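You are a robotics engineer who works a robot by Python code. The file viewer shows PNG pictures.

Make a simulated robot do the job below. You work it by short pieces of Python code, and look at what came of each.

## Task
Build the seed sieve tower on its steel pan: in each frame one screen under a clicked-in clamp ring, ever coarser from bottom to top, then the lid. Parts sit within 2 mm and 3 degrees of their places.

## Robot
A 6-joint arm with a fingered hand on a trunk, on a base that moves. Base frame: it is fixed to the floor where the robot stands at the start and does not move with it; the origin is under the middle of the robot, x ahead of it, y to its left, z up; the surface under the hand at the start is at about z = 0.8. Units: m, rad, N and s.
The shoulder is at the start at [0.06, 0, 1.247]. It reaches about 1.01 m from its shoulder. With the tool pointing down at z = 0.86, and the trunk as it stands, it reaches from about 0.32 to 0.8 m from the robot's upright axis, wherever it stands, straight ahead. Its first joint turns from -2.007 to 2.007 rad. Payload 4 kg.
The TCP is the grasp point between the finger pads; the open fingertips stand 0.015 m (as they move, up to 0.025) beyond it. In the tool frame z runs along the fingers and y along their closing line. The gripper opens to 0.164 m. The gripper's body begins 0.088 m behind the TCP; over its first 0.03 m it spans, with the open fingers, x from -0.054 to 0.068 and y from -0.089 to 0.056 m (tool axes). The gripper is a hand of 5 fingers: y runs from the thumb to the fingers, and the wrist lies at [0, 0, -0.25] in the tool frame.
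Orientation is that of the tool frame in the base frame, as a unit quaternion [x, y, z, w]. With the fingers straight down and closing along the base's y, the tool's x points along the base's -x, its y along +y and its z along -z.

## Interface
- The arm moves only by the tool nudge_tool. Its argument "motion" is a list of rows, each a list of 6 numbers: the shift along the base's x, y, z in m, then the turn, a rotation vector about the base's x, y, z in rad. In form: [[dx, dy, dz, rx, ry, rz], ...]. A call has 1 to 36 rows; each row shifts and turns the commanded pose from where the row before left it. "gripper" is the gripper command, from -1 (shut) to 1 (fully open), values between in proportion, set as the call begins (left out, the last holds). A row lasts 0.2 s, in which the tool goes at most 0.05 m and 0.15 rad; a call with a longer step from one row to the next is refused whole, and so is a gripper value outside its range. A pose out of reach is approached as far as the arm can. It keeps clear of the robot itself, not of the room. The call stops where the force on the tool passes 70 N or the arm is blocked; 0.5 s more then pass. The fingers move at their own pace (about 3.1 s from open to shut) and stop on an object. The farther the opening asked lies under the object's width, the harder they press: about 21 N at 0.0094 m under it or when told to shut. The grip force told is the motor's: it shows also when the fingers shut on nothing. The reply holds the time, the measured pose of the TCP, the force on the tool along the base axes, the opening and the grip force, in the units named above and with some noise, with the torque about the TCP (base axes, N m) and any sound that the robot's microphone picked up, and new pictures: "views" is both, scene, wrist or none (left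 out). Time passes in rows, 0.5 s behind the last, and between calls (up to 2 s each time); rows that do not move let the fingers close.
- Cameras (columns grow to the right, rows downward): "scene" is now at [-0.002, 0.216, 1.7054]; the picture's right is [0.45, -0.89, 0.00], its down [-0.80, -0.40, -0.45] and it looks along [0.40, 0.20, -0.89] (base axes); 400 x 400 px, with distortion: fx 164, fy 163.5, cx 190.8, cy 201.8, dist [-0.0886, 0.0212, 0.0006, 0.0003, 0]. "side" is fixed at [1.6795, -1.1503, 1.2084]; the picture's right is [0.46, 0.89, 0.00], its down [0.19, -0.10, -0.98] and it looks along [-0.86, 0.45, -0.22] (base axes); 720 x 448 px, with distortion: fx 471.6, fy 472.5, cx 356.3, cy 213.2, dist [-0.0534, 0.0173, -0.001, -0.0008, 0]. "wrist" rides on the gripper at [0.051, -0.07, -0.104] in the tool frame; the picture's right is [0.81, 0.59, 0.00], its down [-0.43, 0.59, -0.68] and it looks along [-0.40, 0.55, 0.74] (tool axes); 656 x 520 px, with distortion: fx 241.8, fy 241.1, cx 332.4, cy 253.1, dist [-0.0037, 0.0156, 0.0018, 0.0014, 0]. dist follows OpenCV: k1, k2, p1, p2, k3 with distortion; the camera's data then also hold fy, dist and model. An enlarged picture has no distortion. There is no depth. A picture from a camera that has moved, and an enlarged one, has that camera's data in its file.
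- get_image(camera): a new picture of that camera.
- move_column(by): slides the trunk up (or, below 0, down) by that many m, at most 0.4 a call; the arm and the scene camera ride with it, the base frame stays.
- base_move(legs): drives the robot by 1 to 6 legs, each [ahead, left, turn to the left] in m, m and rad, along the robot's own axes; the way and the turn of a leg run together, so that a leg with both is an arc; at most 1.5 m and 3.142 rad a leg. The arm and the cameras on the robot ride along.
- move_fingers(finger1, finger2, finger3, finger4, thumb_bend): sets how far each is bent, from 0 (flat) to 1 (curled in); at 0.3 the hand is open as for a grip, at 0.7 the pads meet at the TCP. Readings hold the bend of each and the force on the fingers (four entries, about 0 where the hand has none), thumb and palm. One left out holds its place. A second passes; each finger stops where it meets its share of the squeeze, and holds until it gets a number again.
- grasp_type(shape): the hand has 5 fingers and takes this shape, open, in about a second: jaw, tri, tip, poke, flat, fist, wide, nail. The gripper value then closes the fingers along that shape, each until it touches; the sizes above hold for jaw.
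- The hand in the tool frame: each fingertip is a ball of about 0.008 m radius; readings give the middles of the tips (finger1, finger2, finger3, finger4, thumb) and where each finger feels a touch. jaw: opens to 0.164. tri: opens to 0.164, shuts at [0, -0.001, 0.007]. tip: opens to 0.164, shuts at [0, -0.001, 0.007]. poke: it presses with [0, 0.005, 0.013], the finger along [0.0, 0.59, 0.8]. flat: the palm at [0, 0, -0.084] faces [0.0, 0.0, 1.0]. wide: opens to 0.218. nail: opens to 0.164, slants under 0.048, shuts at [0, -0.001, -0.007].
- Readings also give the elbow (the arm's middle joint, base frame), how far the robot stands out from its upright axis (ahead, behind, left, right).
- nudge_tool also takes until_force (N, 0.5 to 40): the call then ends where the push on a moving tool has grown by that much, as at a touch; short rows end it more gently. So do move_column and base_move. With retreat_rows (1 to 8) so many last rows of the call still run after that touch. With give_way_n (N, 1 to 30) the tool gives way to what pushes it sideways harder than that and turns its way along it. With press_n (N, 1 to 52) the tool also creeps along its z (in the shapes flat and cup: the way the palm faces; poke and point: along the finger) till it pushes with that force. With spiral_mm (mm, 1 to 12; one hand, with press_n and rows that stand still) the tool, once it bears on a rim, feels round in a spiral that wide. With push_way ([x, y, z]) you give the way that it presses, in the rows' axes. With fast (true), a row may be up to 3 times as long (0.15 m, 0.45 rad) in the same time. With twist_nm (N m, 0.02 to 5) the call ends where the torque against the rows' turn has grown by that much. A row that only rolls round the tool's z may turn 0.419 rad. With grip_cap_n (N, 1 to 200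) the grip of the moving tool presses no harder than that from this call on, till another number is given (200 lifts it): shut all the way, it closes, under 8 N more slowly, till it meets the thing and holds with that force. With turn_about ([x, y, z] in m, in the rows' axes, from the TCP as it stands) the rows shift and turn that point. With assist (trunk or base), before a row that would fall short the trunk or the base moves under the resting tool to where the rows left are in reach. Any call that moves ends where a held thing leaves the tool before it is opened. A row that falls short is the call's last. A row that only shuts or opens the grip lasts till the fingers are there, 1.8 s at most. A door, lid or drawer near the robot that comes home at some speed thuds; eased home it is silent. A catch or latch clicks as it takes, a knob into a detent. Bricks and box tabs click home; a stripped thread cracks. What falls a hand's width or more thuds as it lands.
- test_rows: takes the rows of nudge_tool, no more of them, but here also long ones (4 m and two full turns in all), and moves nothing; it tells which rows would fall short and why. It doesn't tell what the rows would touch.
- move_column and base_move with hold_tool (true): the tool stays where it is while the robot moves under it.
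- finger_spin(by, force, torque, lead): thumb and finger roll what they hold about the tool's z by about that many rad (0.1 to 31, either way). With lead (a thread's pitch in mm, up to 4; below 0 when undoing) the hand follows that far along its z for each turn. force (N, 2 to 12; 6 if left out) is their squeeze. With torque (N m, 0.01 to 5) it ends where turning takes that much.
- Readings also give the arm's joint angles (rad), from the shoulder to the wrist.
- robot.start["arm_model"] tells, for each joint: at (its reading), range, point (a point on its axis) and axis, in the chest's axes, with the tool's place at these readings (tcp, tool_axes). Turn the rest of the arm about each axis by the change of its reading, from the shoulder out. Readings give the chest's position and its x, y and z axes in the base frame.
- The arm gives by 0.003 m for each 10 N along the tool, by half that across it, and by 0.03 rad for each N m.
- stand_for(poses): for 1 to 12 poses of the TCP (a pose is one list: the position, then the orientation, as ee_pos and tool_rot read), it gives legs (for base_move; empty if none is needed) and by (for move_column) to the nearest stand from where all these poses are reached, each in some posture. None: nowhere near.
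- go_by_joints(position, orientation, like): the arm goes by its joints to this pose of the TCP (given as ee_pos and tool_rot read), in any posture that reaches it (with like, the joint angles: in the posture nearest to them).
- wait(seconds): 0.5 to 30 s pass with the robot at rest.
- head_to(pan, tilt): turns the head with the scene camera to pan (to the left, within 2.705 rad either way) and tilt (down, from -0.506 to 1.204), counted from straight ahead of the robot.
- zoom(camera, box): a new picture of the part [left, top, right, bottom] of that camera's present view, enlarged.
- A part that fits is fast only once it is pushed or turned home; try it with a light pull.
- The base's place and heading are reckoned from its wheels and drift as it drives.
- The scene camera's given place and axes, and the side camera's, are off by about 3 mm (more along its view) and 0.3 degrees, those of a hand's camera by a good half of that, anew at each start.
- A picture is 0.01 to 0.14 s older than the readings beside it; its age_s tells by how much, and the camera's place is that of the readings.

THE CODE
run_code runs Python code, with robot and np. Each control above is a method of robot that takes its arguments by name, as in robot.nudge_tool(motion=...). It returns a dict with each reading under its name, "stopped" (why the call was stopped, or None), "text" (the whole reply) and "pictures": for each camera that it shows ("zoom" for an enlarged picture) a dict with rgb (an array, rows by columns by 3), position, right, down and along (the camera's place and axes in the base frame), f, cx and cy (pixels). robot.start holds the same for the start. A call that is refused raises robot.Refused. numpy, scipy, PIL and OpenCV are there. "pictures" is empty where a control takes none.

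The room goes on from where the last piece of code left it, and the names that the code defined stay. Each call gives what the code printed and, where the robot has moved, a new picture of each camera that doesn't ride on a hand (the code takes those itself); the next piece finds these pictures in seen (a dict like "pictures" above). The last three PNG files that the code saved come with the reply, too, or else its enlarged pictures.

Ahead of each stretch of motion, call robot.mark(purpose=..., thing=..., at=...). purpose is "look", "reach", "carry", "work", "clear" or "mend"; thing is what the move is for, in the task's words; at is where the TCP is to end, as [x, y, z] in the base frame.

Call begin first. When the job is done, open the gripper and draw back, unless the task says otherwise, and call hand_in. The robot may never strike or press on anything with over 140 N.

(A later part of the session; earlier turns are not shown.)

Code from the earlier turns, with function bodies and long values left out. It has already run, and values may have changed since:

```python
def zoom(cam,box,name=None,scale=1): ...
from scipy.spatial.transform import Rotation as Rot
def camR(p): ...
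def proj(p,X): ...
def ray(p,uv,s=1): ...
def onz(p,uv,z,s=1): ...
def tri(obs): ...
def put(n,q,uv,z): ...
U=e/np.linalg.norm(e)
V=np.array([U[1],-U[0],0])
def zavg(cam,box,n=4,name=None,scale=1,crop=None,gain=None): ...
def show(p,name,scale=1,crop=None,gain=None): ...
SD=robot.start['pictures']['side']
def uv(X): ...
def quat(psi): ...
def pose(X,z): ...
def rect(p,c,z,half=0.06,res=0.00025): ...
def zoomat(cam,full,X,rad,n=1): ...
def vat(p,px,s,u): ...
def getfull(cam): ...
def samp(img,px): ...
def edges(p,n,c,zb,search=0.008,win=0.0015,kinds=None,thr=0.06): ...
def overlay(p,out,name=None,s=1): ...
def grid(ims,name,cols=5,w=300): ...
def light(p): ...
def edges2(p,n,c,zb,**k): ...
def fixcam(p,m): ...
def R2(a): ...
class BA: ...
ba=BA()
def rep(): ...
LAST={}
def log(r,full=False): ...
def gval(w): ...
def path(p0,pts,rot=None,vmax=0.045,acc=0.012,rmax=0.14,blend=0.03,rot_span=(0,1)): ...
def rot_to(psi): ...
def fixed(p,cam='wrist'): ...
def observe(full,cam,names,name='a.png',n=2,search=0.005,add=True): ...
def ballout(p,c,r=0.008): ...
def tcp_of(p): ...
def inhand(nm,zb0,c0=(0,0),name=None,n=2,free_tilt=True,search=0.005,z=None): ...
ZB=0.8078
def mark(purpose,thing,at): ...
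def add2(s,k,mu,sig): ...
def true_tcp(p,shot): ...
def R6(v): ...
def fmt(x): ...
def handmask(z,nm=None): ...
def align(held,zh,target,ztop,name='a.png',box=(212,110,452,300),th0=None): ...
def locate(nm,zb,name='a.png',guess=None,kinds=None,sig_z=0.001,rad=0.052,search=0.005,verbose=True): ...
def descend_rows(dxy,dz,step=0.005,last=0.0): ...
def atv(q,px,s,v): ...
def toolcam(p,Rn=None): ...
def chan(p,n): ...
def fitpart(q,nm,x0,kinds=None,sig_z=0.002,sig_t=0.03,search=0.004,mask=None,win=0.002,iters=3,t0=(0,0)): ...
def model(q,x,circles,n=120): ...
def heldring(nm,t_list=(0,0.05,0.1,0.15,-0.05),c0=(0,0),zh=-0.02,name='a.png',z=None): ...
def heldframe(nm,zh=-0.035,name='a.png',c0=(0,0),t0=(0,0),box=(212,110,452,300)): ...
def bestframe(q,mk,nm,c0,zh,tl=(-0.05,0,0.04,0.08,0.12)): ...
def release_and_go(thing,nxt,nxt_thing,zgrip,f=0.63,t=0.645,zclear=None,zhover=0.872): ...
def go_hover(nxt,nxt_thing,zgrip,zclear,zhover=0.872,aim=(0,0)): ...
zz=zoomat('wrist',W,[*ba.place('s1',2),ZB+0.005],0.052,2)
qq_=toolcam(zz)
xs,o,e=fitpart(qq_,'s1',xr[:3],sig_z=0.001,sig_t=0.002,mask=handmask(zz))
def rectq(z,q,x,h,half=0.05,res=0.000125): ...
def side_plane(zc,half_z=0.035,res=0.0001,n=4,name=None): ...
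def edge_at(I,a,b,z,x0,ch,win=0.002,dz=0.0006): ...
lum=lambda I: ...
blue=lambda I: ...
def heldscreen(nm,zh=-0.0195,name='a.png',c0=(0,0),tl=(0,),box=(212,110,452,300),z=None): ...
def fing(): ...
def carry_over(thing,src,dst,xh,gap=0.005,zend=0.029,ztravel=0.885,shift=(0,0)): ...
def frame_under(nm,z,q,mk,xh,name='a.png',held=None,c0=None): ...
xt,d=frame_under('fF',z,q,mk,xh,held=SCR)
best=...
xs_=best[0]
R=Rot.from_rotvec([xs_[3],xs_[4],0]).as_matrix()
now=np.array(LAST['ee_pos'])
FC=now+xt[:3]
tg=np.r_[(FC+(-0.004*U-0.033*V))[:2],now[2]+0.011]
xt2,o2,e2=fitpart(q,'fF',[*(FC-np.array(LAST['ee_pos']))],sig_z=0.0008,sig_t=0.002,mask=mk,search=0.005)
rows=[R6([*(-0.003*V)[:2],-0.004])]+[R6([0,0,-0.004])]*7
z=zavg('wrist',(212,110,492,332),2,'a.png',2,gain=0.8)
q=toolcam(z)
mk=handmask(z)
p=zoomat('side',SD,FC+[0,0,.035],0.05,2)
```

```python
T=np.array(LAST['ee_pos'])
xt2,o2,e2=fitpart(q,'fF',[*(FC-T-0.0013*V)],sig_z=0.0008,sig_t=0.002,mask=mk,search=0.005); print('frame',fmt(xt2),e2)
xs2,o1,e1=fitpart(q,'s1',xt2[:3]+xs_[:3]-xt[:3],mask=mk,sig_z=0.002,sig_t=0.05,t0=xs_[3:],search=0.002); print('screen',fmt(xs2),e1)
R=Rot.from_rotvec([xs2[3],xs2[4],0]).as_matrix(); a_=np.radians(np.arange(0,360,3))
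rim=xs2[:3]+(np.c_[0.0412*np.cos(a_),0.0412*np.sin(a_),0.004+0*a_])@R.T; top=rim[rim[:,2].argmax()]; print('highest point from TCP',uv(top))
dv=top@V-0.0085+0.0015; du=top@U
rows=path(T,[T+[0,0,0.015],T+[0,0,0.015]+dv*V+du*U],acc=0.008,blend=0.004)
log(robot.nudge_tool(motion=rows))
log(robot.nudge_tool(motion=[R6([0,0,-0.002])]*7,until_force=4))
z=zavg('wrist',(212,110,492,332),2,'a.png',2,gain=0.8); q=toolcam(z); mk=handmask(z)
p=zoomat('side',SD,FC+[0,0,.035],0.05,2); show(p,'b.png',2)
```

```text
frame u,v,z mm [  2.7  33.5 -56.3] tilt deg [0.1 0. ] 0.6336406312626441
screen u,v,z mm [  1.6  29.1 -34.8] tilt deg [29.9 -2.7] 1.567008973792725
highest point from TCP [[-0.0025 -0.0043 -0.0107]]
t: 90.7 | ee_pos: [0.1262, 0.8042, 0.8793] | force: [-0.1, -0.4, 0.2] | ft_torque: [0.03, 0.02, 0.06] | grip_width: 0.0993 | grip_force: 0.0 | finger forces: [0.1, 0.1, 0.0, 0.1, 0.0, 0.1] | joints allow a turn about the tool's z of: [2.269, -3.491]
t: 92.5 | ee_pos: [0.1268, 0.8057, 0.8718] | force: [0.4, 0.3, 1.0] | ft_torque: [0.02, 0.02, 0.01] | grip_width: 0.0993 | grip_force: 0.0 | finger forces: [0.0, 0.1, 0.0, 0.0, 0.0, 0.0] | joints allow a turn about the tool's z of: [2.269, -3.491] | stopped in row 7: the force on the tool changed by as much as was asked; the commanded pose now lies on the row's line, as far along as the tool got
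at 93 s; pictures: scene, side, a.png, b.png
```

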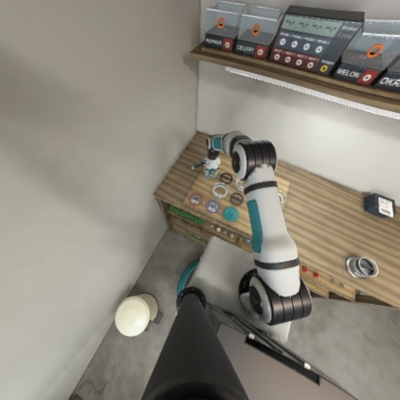

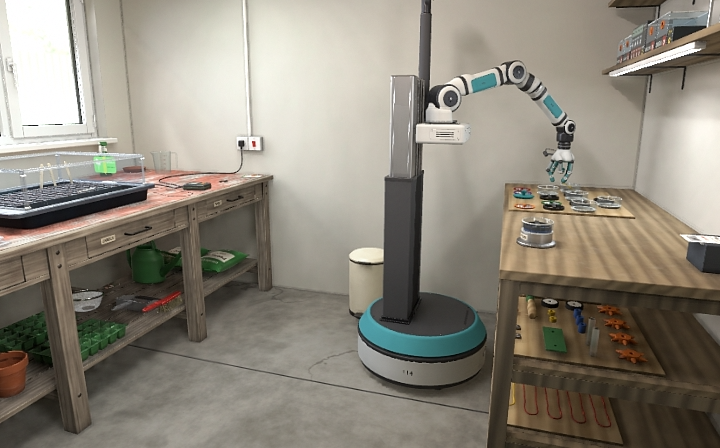

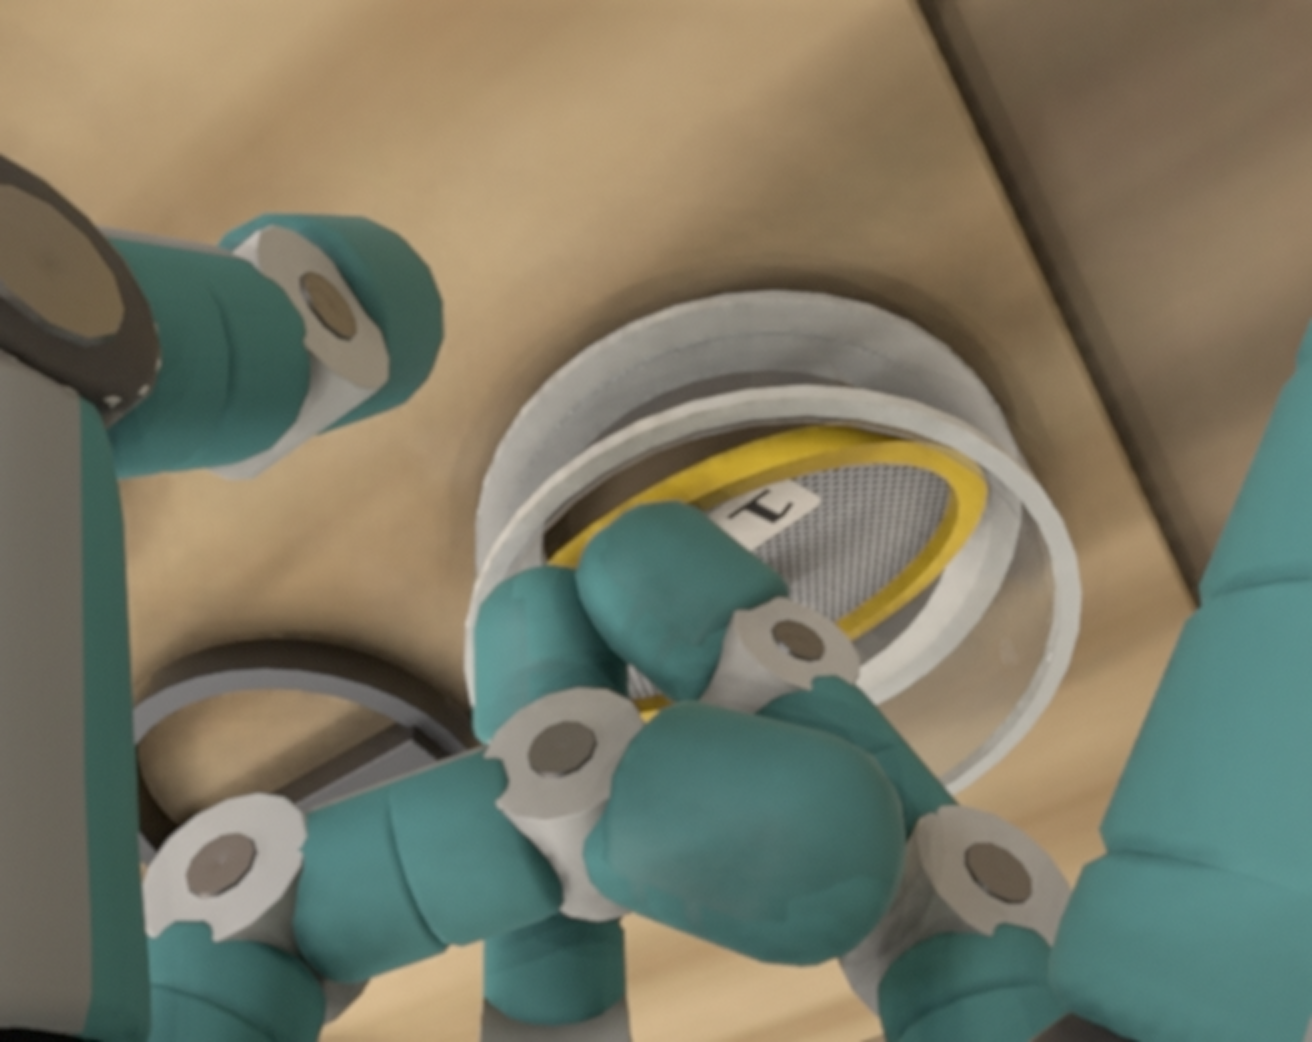

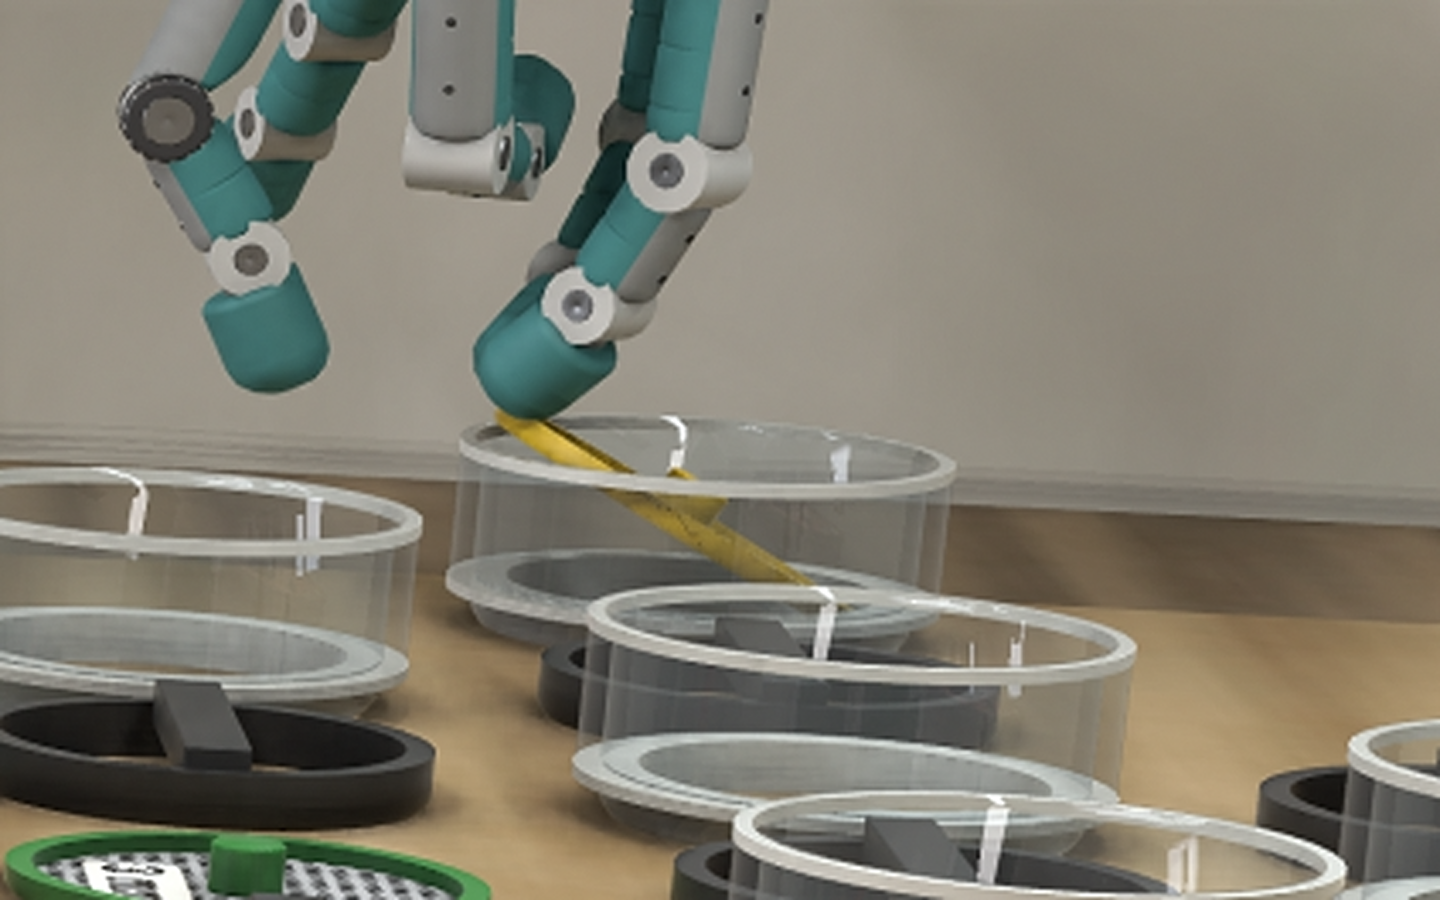

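```python
T=np.array(LAST['ee_pos'])
xt2,o2,e2=fitpart(q,'fF',[*(FC-T-0.0013*V)],sig_z=0.0008,sig_t=0.002,mask=mk,search=0.005); print('frame',fmt(xt2),e2)
FC=T+xt2[:3]
tg=np.r_[(FC-0.0005*U-0.020*V)[:2],T[2]+0.003]
mark('mend','1 mm screen',[*tg[:2],ZB+0.039])
log(robot.nudge_tool(motion=path(T,[T+[0,0,0.004]+0.003*V,tg],acc=0.008,blend=0.003)))
log(robot.move_fingers(finger2=0.61,finger3=0.61,thumb_bend=0.49)); fing()
z=zavg('wrist',(212,110,492,332),3,None); q=toolcam(z); mk=handmask(z); T=np.array(LAST['ee_pos'])
xt2,o2,e2=fitpart(q,'fF',[*(FC-T)],sig_z=0.0008,sig_t=0.002,mask=mk,search=0.005); print('frame',fmt(xt2),e2)
EDGT=[('so',.0414,.004,'far',1),('si',.0364,.004,'near',-1),('sob',.0414,.0003,'near',1)]
best=None
for dz in(0,-0.001,-0.002):
  for dv in(0,0.001):
    xs2,o1,e1=fitpart(q,'s1',xt2[:3]+xs_[:3]-xt[:3]+[0,0,dz]+dv*V,mask=mk,sig_z=0.002,sig_t=0.05,t0=xs_[3:],search=0.002); print('screen rel',fmt(xs2-np.r_[xt2[:3],0,0]),round(e1,2))
    if best is None or e1<best[1]: best=(xs2,e1)
xs2=best[0]; kt=xs2[:3]+Rot.from_rotvec([xs2[3],xs2[4],0]).apply([0,0,0.0103]); print('knob top from TCP',uv(kt))
overlay(z,model(q,xs2,[(.0416,.004),(.0366,.004),(.0416,0),(.0065,.0103)],60),'a.png',2)
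p=zoomat('side',SD,FC+[0,0,.035],0.05,2); show(p,'b.png',2)
```

```text
frame u,v,z mm [  5.9  44.7 -64. ] tilt deg [0. 0.] 1.0945593745836923
t: 93.6 | ee_pos: [0.1403, 0.8261, 0.8739] | force: [-0.4, 0.0, 0.0] | ft_torque: [-0.01, 0.04, -0.02] | grip_width: 0.0993 | grip_force: 0.0 | finger forces: [0.1, 0.1, 0.1, 0.0, 0.0, 0.1] | joints allow a turn about the tool's z of: [2.269, -3.491]
t: 94.9 | ee_pos: [0.1407, 0.8261, 0.8738] | force: [0.4, -0.4, 0.6] | mean force: [0.09, 0.1, -0.06] | ft_torque: [0.01, 0.03, 0.0] | grip_width: 0.1004 | grip_force: 0.1 | finger forces: [0.1, 0.0, 0.0, 0.1, 0.0, 0.0]
  bend [0.0, 0.64, 0.64, 1.0, 0.49] tips [[0.0116, 0.0168, 0.0072], [-0.0119, 0.016, 0.0071], [0.0004, -0.0512, 0.0075]]
frame u,v,z mm [ -0.2  20.2 -65.7] tilt deg [0. 0.] 0.7534898929816708
screen rel u,v,z mm [-1.1 -4.3 21.1] tilt deg [29.6 -3. ] 0.79
screen rel u,v,z mm [-1.1 -4.3 21.1] tilt deg [29.6 -3. ] 0.8
screen rel u,v,z mm [-1.1 -4.3 21.1] tilt deg [29.6 -3. ] 0.81
screen rel u,v,z mm [-1.1 -4.2 21.1] tilt deg [29.6 -3. ] 0.82
screen rel u,v,z mm [-1.1 -4.2 21. ] tilt deg [29.5 -3.1] 0.81
screen rel u,v,z mm [-1.1 -4.2 21. ] tilt deg [29.5 -3.1] 0.8
knob top from TCP [[-0.0007  0.021  -0.0356]]
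at 95 s; pictures: scene, side, a.png, b.png
```

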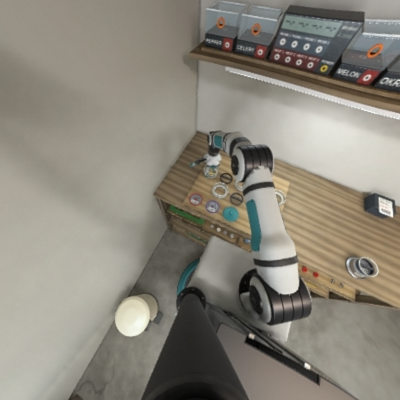

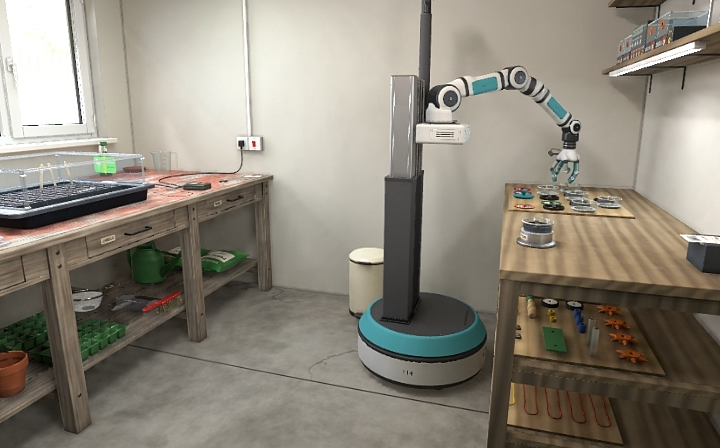

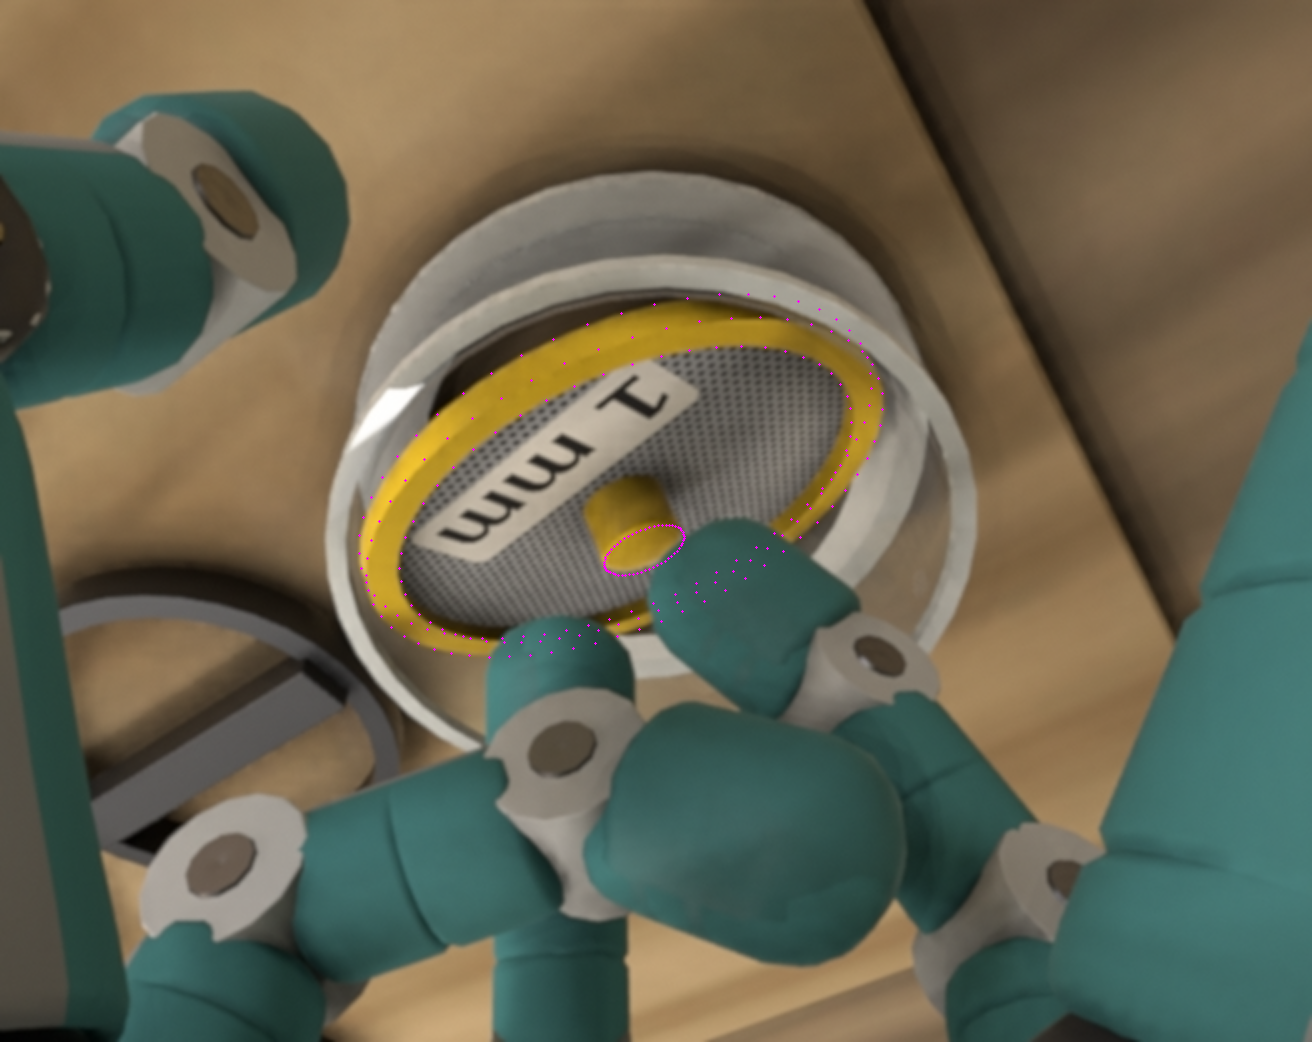

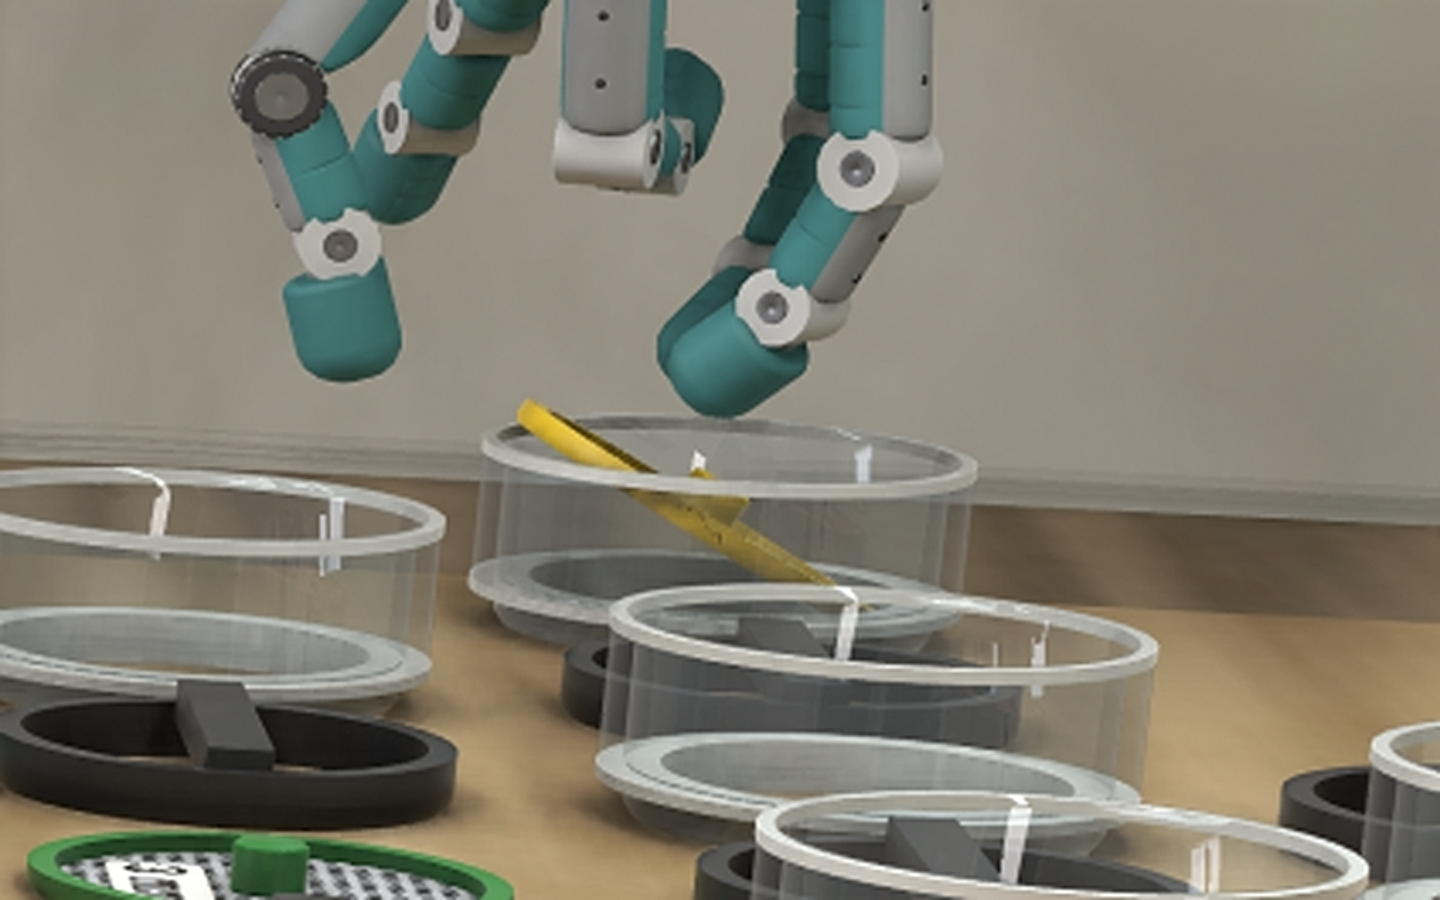

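```python
log(robot.move_fingers(finger2=0.60,finger3=0.60)); fing()
```

```text
t: 95.9 | ee_pos: [0.1407, 0.8261, 0.8738] | force: [-0.3, 0.3, -0.8] | mean force: [0.33, 0.16, -0.07] | ft_torque: [-0.01, 0.0, -0.03] | grip_width: 0.1004 | grip_force: 0.0 | finger forces: [0.0, 0.0, 0.0, 0.0, 0.0, 0.0]
  bend [0.0, 0.6, 0.6, 1.0, 0.49] tips [[0.0167, 0.023, 0.0074], [-0.0166, 0.0221, 0.0064], [0.0004, -0.0512, 0.0075]]
at 96 s; pictures: scene, side
```

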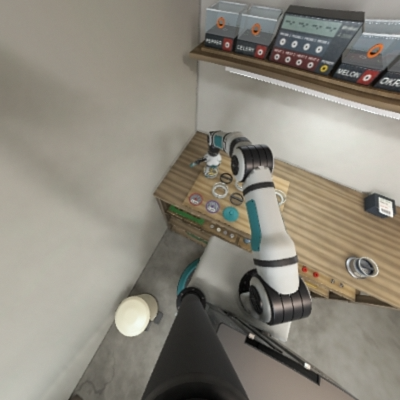

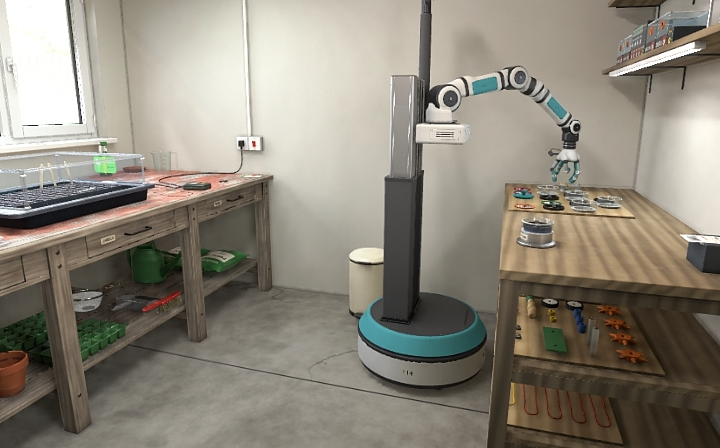

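```python
rows=[R6([*(0.001*V)[:2],-0.005])]+[R6([0,0,-0.005])]*3+[R6([0,0,-0.002])]*7
log(robot.nudge_tool(motion=rows,until_force=2)); fing()
z=zavg('wrist',(212,110,492,332),2,'a.png',2); q=toolcam(z); mk=handmask(z)
p=zoomat('side',SD,FC+[0,0,.035],0.05,2); show(p,'b.png',2)
```

```text
t: 98.5 | ee_pos: [0.1407, 0.8263, 0.8465] | force: [0.4, 0.5, 0.3] | ft_torque: [-0.03, 0.0, 0.0] | grip_width: 0.1004 | grip_force: 0.4 | finger forces: [0.1, 0.0, 0.1, 0.0, 0.0, 0.0] | joints allow a turn about the tool's z of: [2.269, -3.491] | stopped in row 10: the force on the tool changed by as much as was asked; the commanded pose now lies on the row's line, as far along as the tool got
  bend [0.0, 0.6, 0.6, 1.0, 0.49] tips [[0.0167, 0.023, 0.0074], [-0.0163, 0.0242, 0.0073], [0.0004, -0.0512, 0.0075]]
at 99 s; pictures: scene, side, a.png, b.png
```

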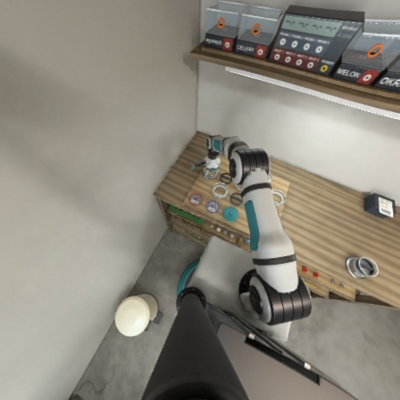

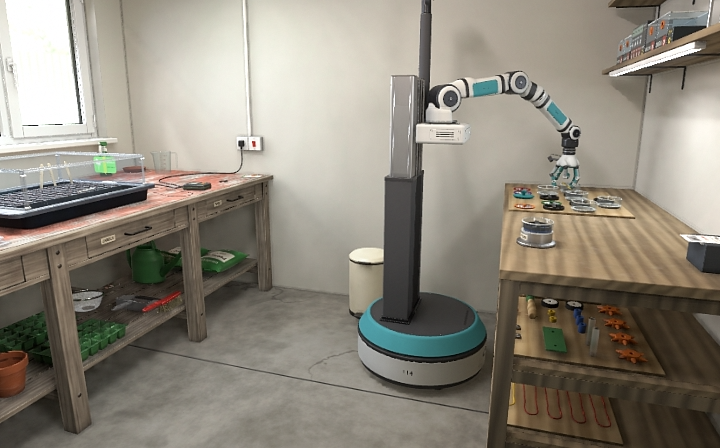

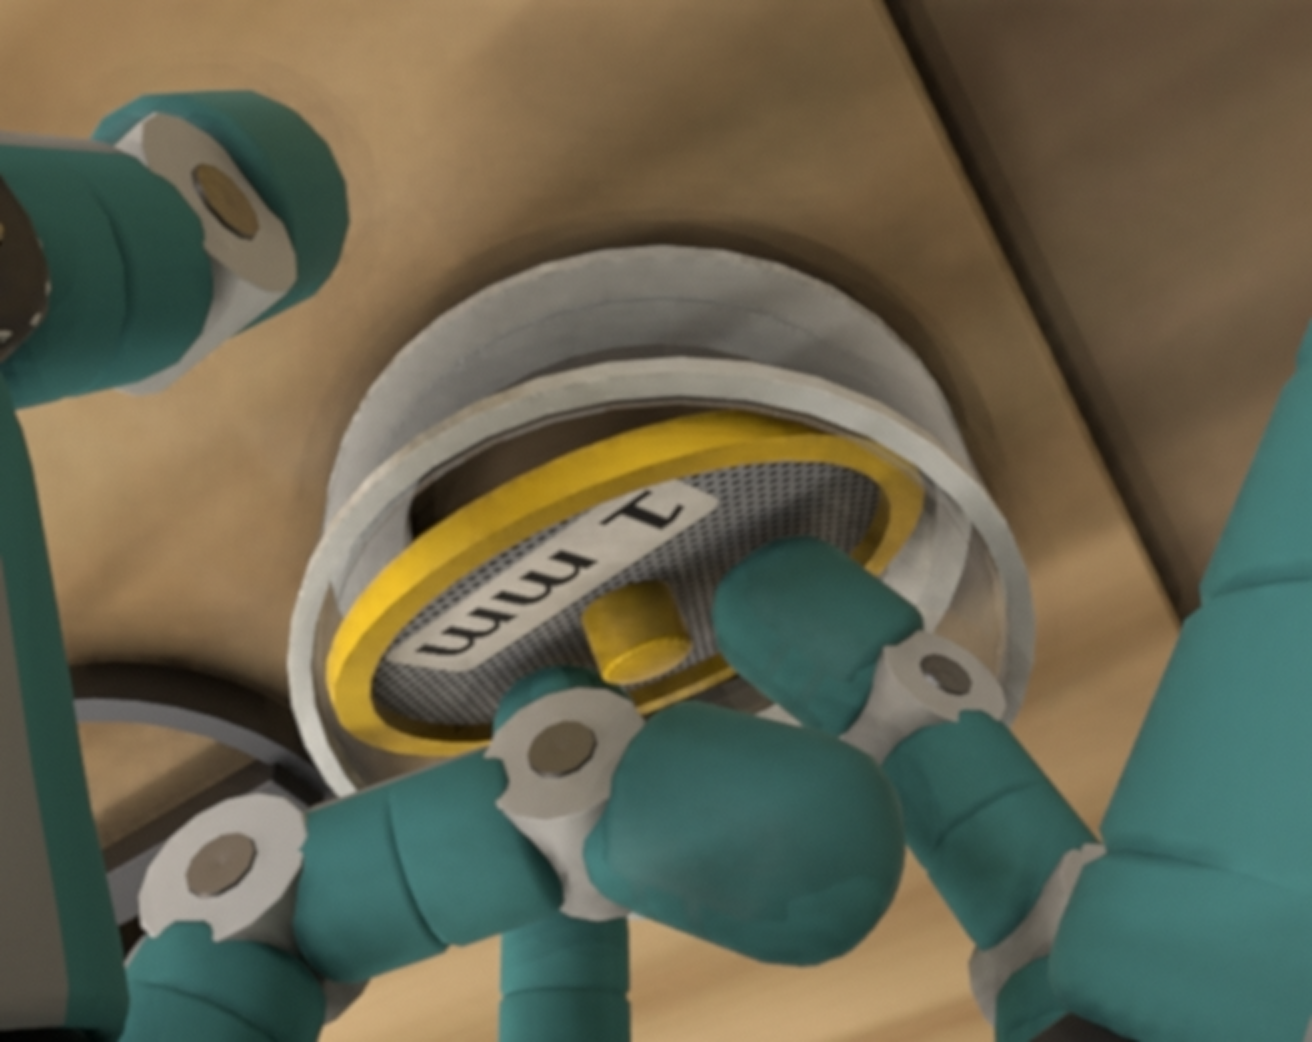

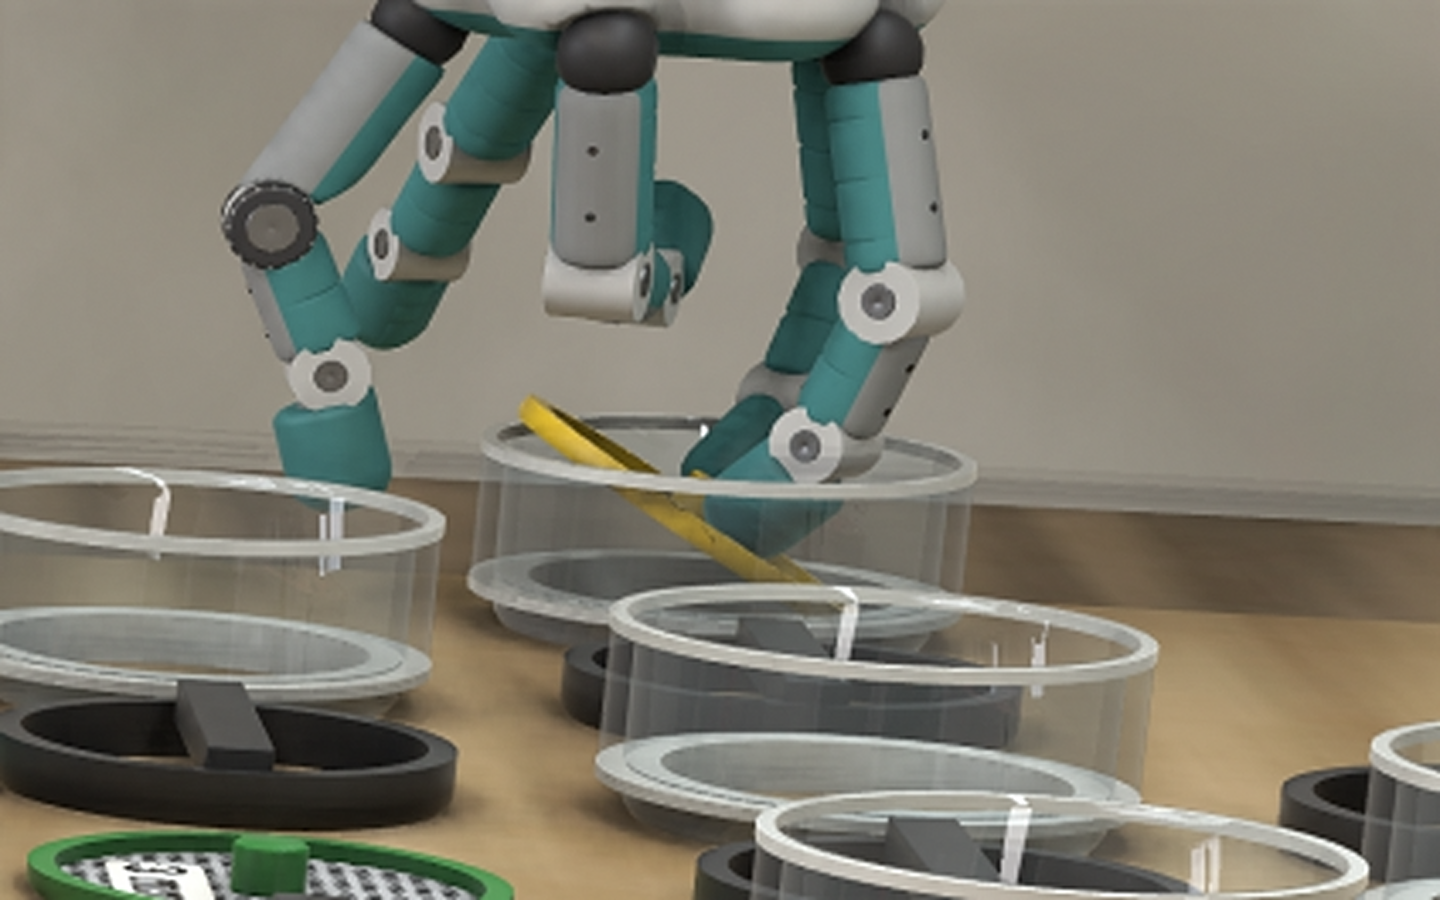

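```python
log(robot.move_fingers(finger2=0.675,finger3=0.675)); fing()
z=zavg('wrist',(212,110,492,332),2,'a.png',2); q=toolcam(z); mk=handmask(z)
p=zoomat('side',SD,FC+[0,0,.035],0.05,2); show(p,'b.png',2)
```

```text
t: 99.8 | ee_pos: [0.1402, 0.8268, 0.8463] | force: [0.9, 0.7, 1.5] | mean force: [0.35, 0.42, 1.03] | ft_torque: [0.02, -0.08, 0.03] | grip_width: 0.1004 | grip_force: 1.6 | finger forces: [0.1, 1.3, 2.0, 0.1, 0.0, 0.1] | touch: [-, [0.0099, 0.0143, 0.012], [-0.0141, 0.0154, 0.0148], -, -]
  bend [0.0, 0.63, 0.62, 1.0, 0.49] tips [[0.0131, 0.0167, 0.0078], [-0.0135, 0.0177, 0.0088], [0.0004, -0.0512, 0.0075]]
at 100 s; pictures: scene, side, a.png, b.png
```

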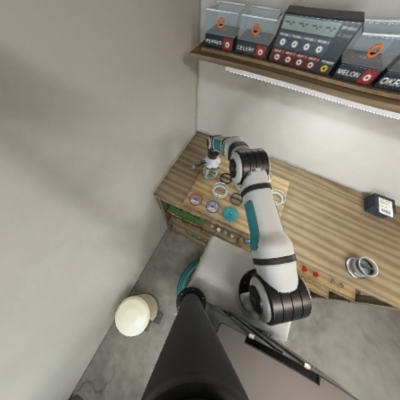

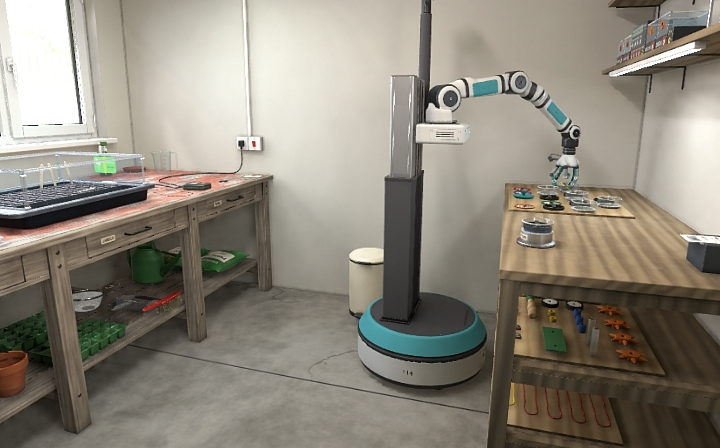

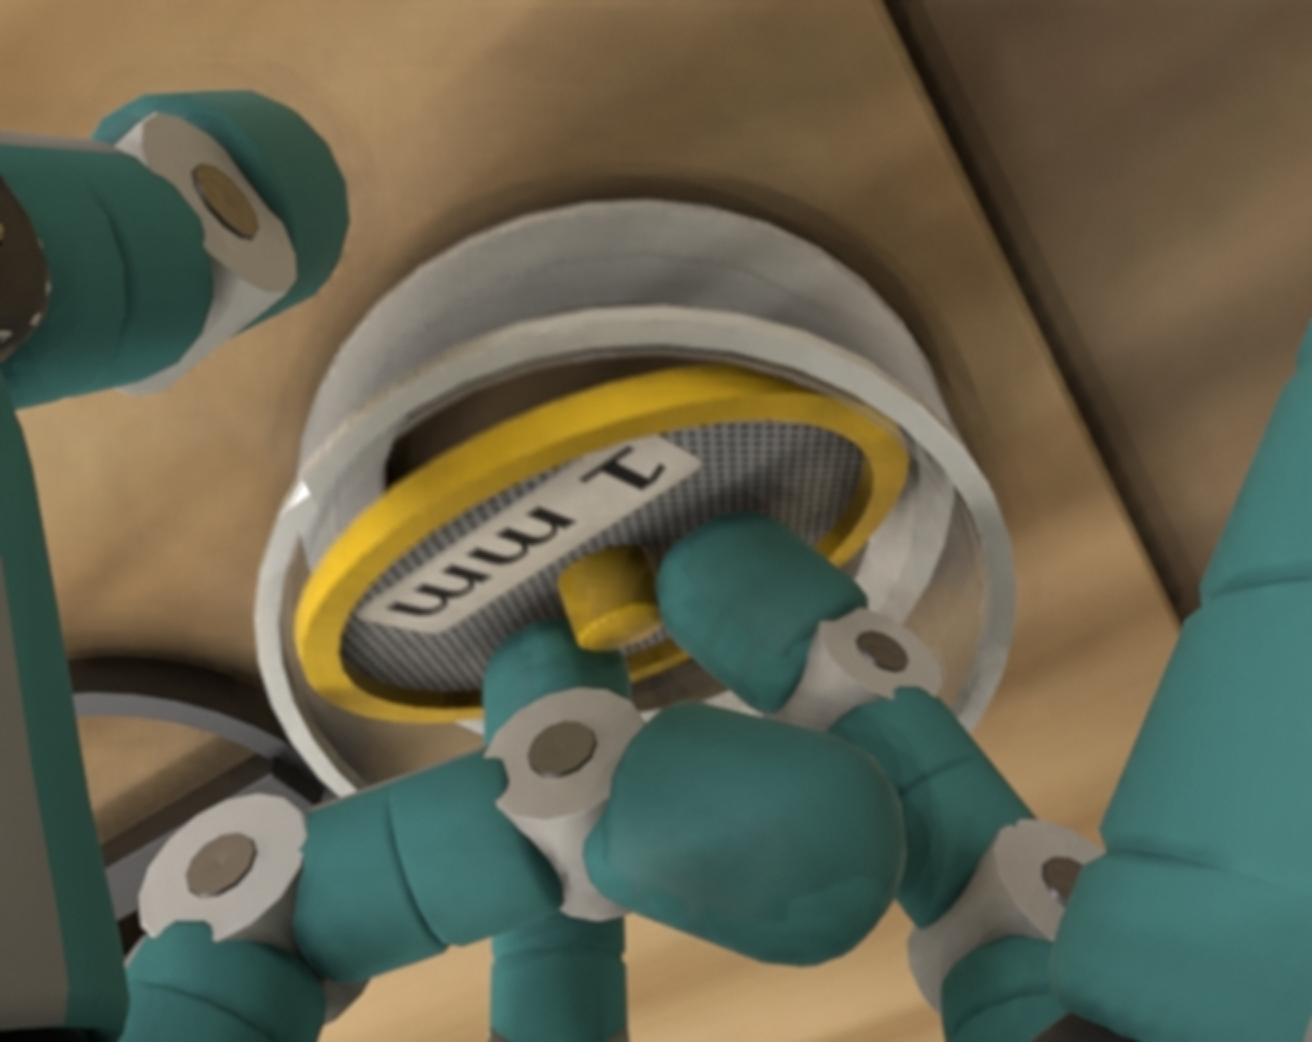

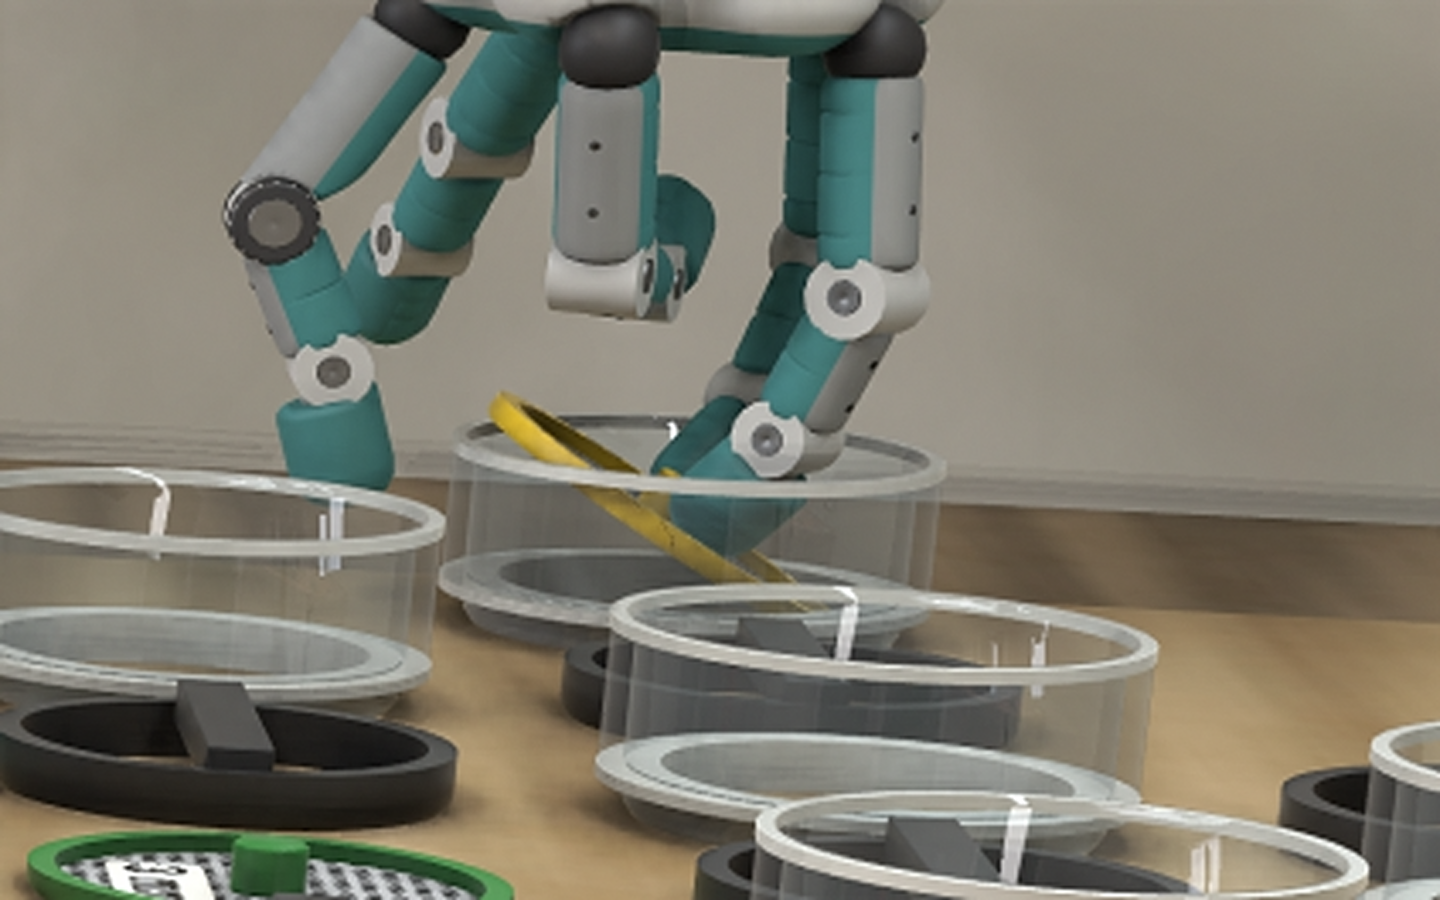

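```python
w=robot.get_image(camera='wrist')
print(w['text'])
from PIL import Image
Image.fromarray(w['pictures']['wrist']['rgb']).resize((1312,1040),Image.LANCZOS).save('w_now.png')
```

```text
taken
at 100 s; pictures: w_now.png
```

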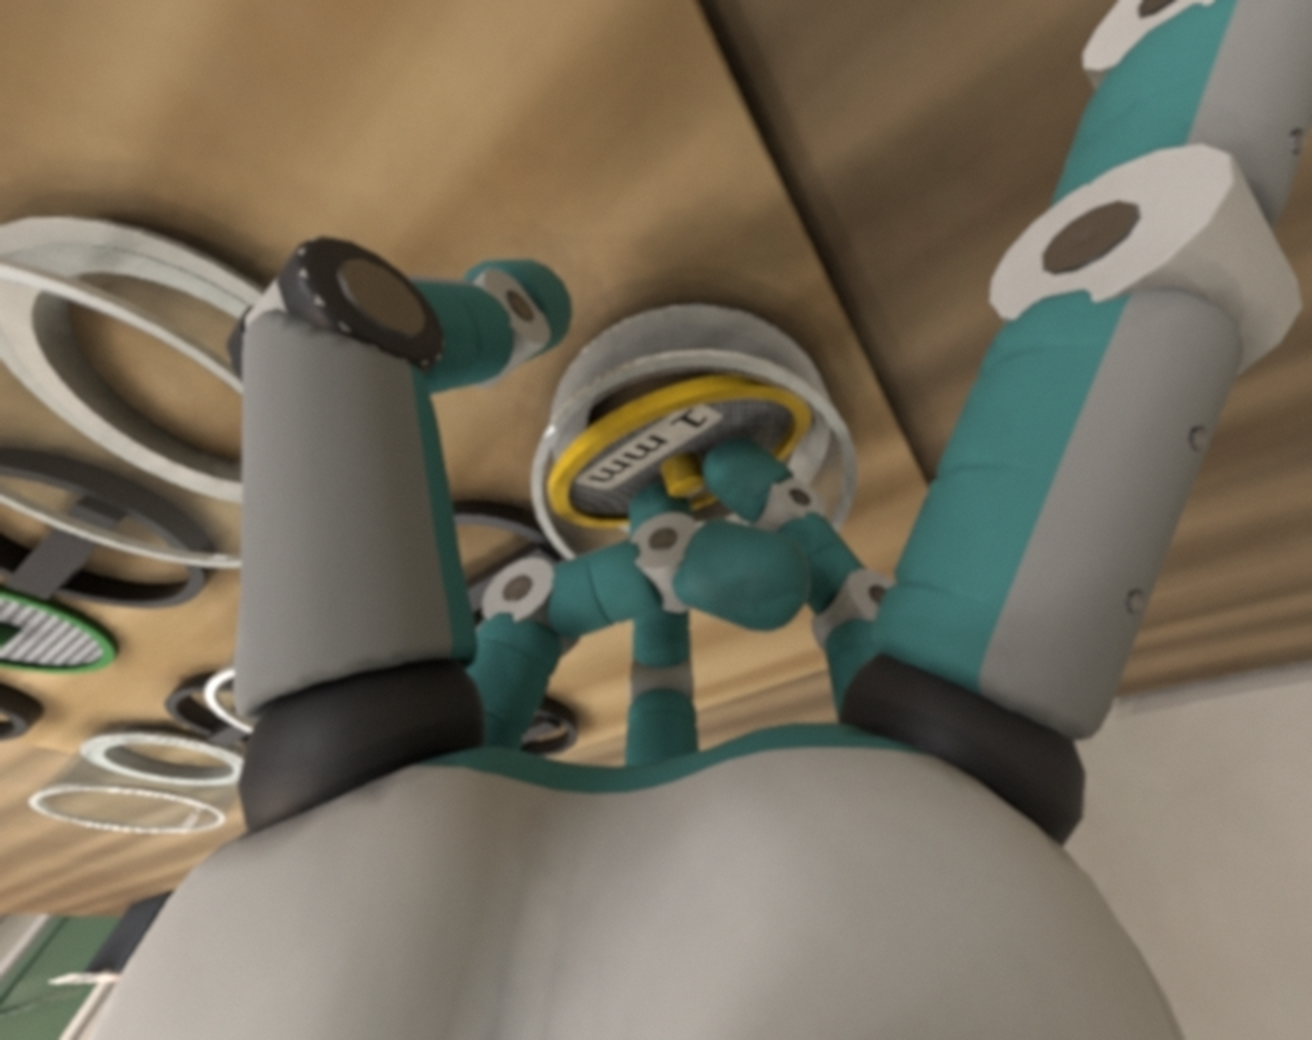

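```python
print(LAST['text'])
z=zavg('wrist',(255,140,445,290),3,'a.png',2)
S=getfull('side'); 
zs=zoomat('side',S,[*ba.place('fF',2),ZB+0.03],0.08,3); show(zs,'b.png',1.8)
SC=getfull('scene'); zc=zoomat('scene',SC,[*ba.place('fF',2),ZB+0.03],0.09,3); show(zc,'c.png',2.4)
```

```text
t: 99.8
ee_pos: [0.1402, 0.8268, 0.8463]
tool_rot: [0.385, 0.923, 0.001, -0.002]
force: [0.9, 0.7, 1.5]
mean force: [0.35, 0.42, 1.03]
ft_torque: [0.02, -0.08, 0.03]
grip_width: 0.1004
grip_force: 1.6
shape: fingers
bend: [0.0, 0.63, 0.62, 1.0, 0.49]
finger forces: [0.1, 1.3, 2.0, 0.1, 0.0, 0.1]
fingertips: [[0.1131, -0.0372, -0.0106], [0.0131, 0.0167, 0.0078], [-0.0135, 0.0177, 0.0088], [0.0202, 0.0055, -0.0464], [0.0004, -0.0512, 0.0075]]
touch: [-, [0.0099, 0.0143, 0.012], [-0.0141, 0.0154, 0.0148], -, -]
joint angles: [-0.606, 1.246, 0.0, 1.004, 0.003, 0.888, 0.607]
elbow: [0.0796, 0.4903, 1.3208]
trunk travel left (down, up): [-0.775, 0.215]
robot x, y, heading: [-0.0274, 0.1001, 0.783]
stands out: [0.687, 0.335, 0.52, 0.309]
chest position: [-0.0252, 0.1092, 1.246]
chest axes: [[0.7072, 0.707, -0.0019], [-0.707, 0.7072, -0.0024], [-0.0004, 0.003, 1.0]]
head pan, tilt: [0.463, 1.107]
at 100 s; pictures: a.png, b.png, c.png
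```

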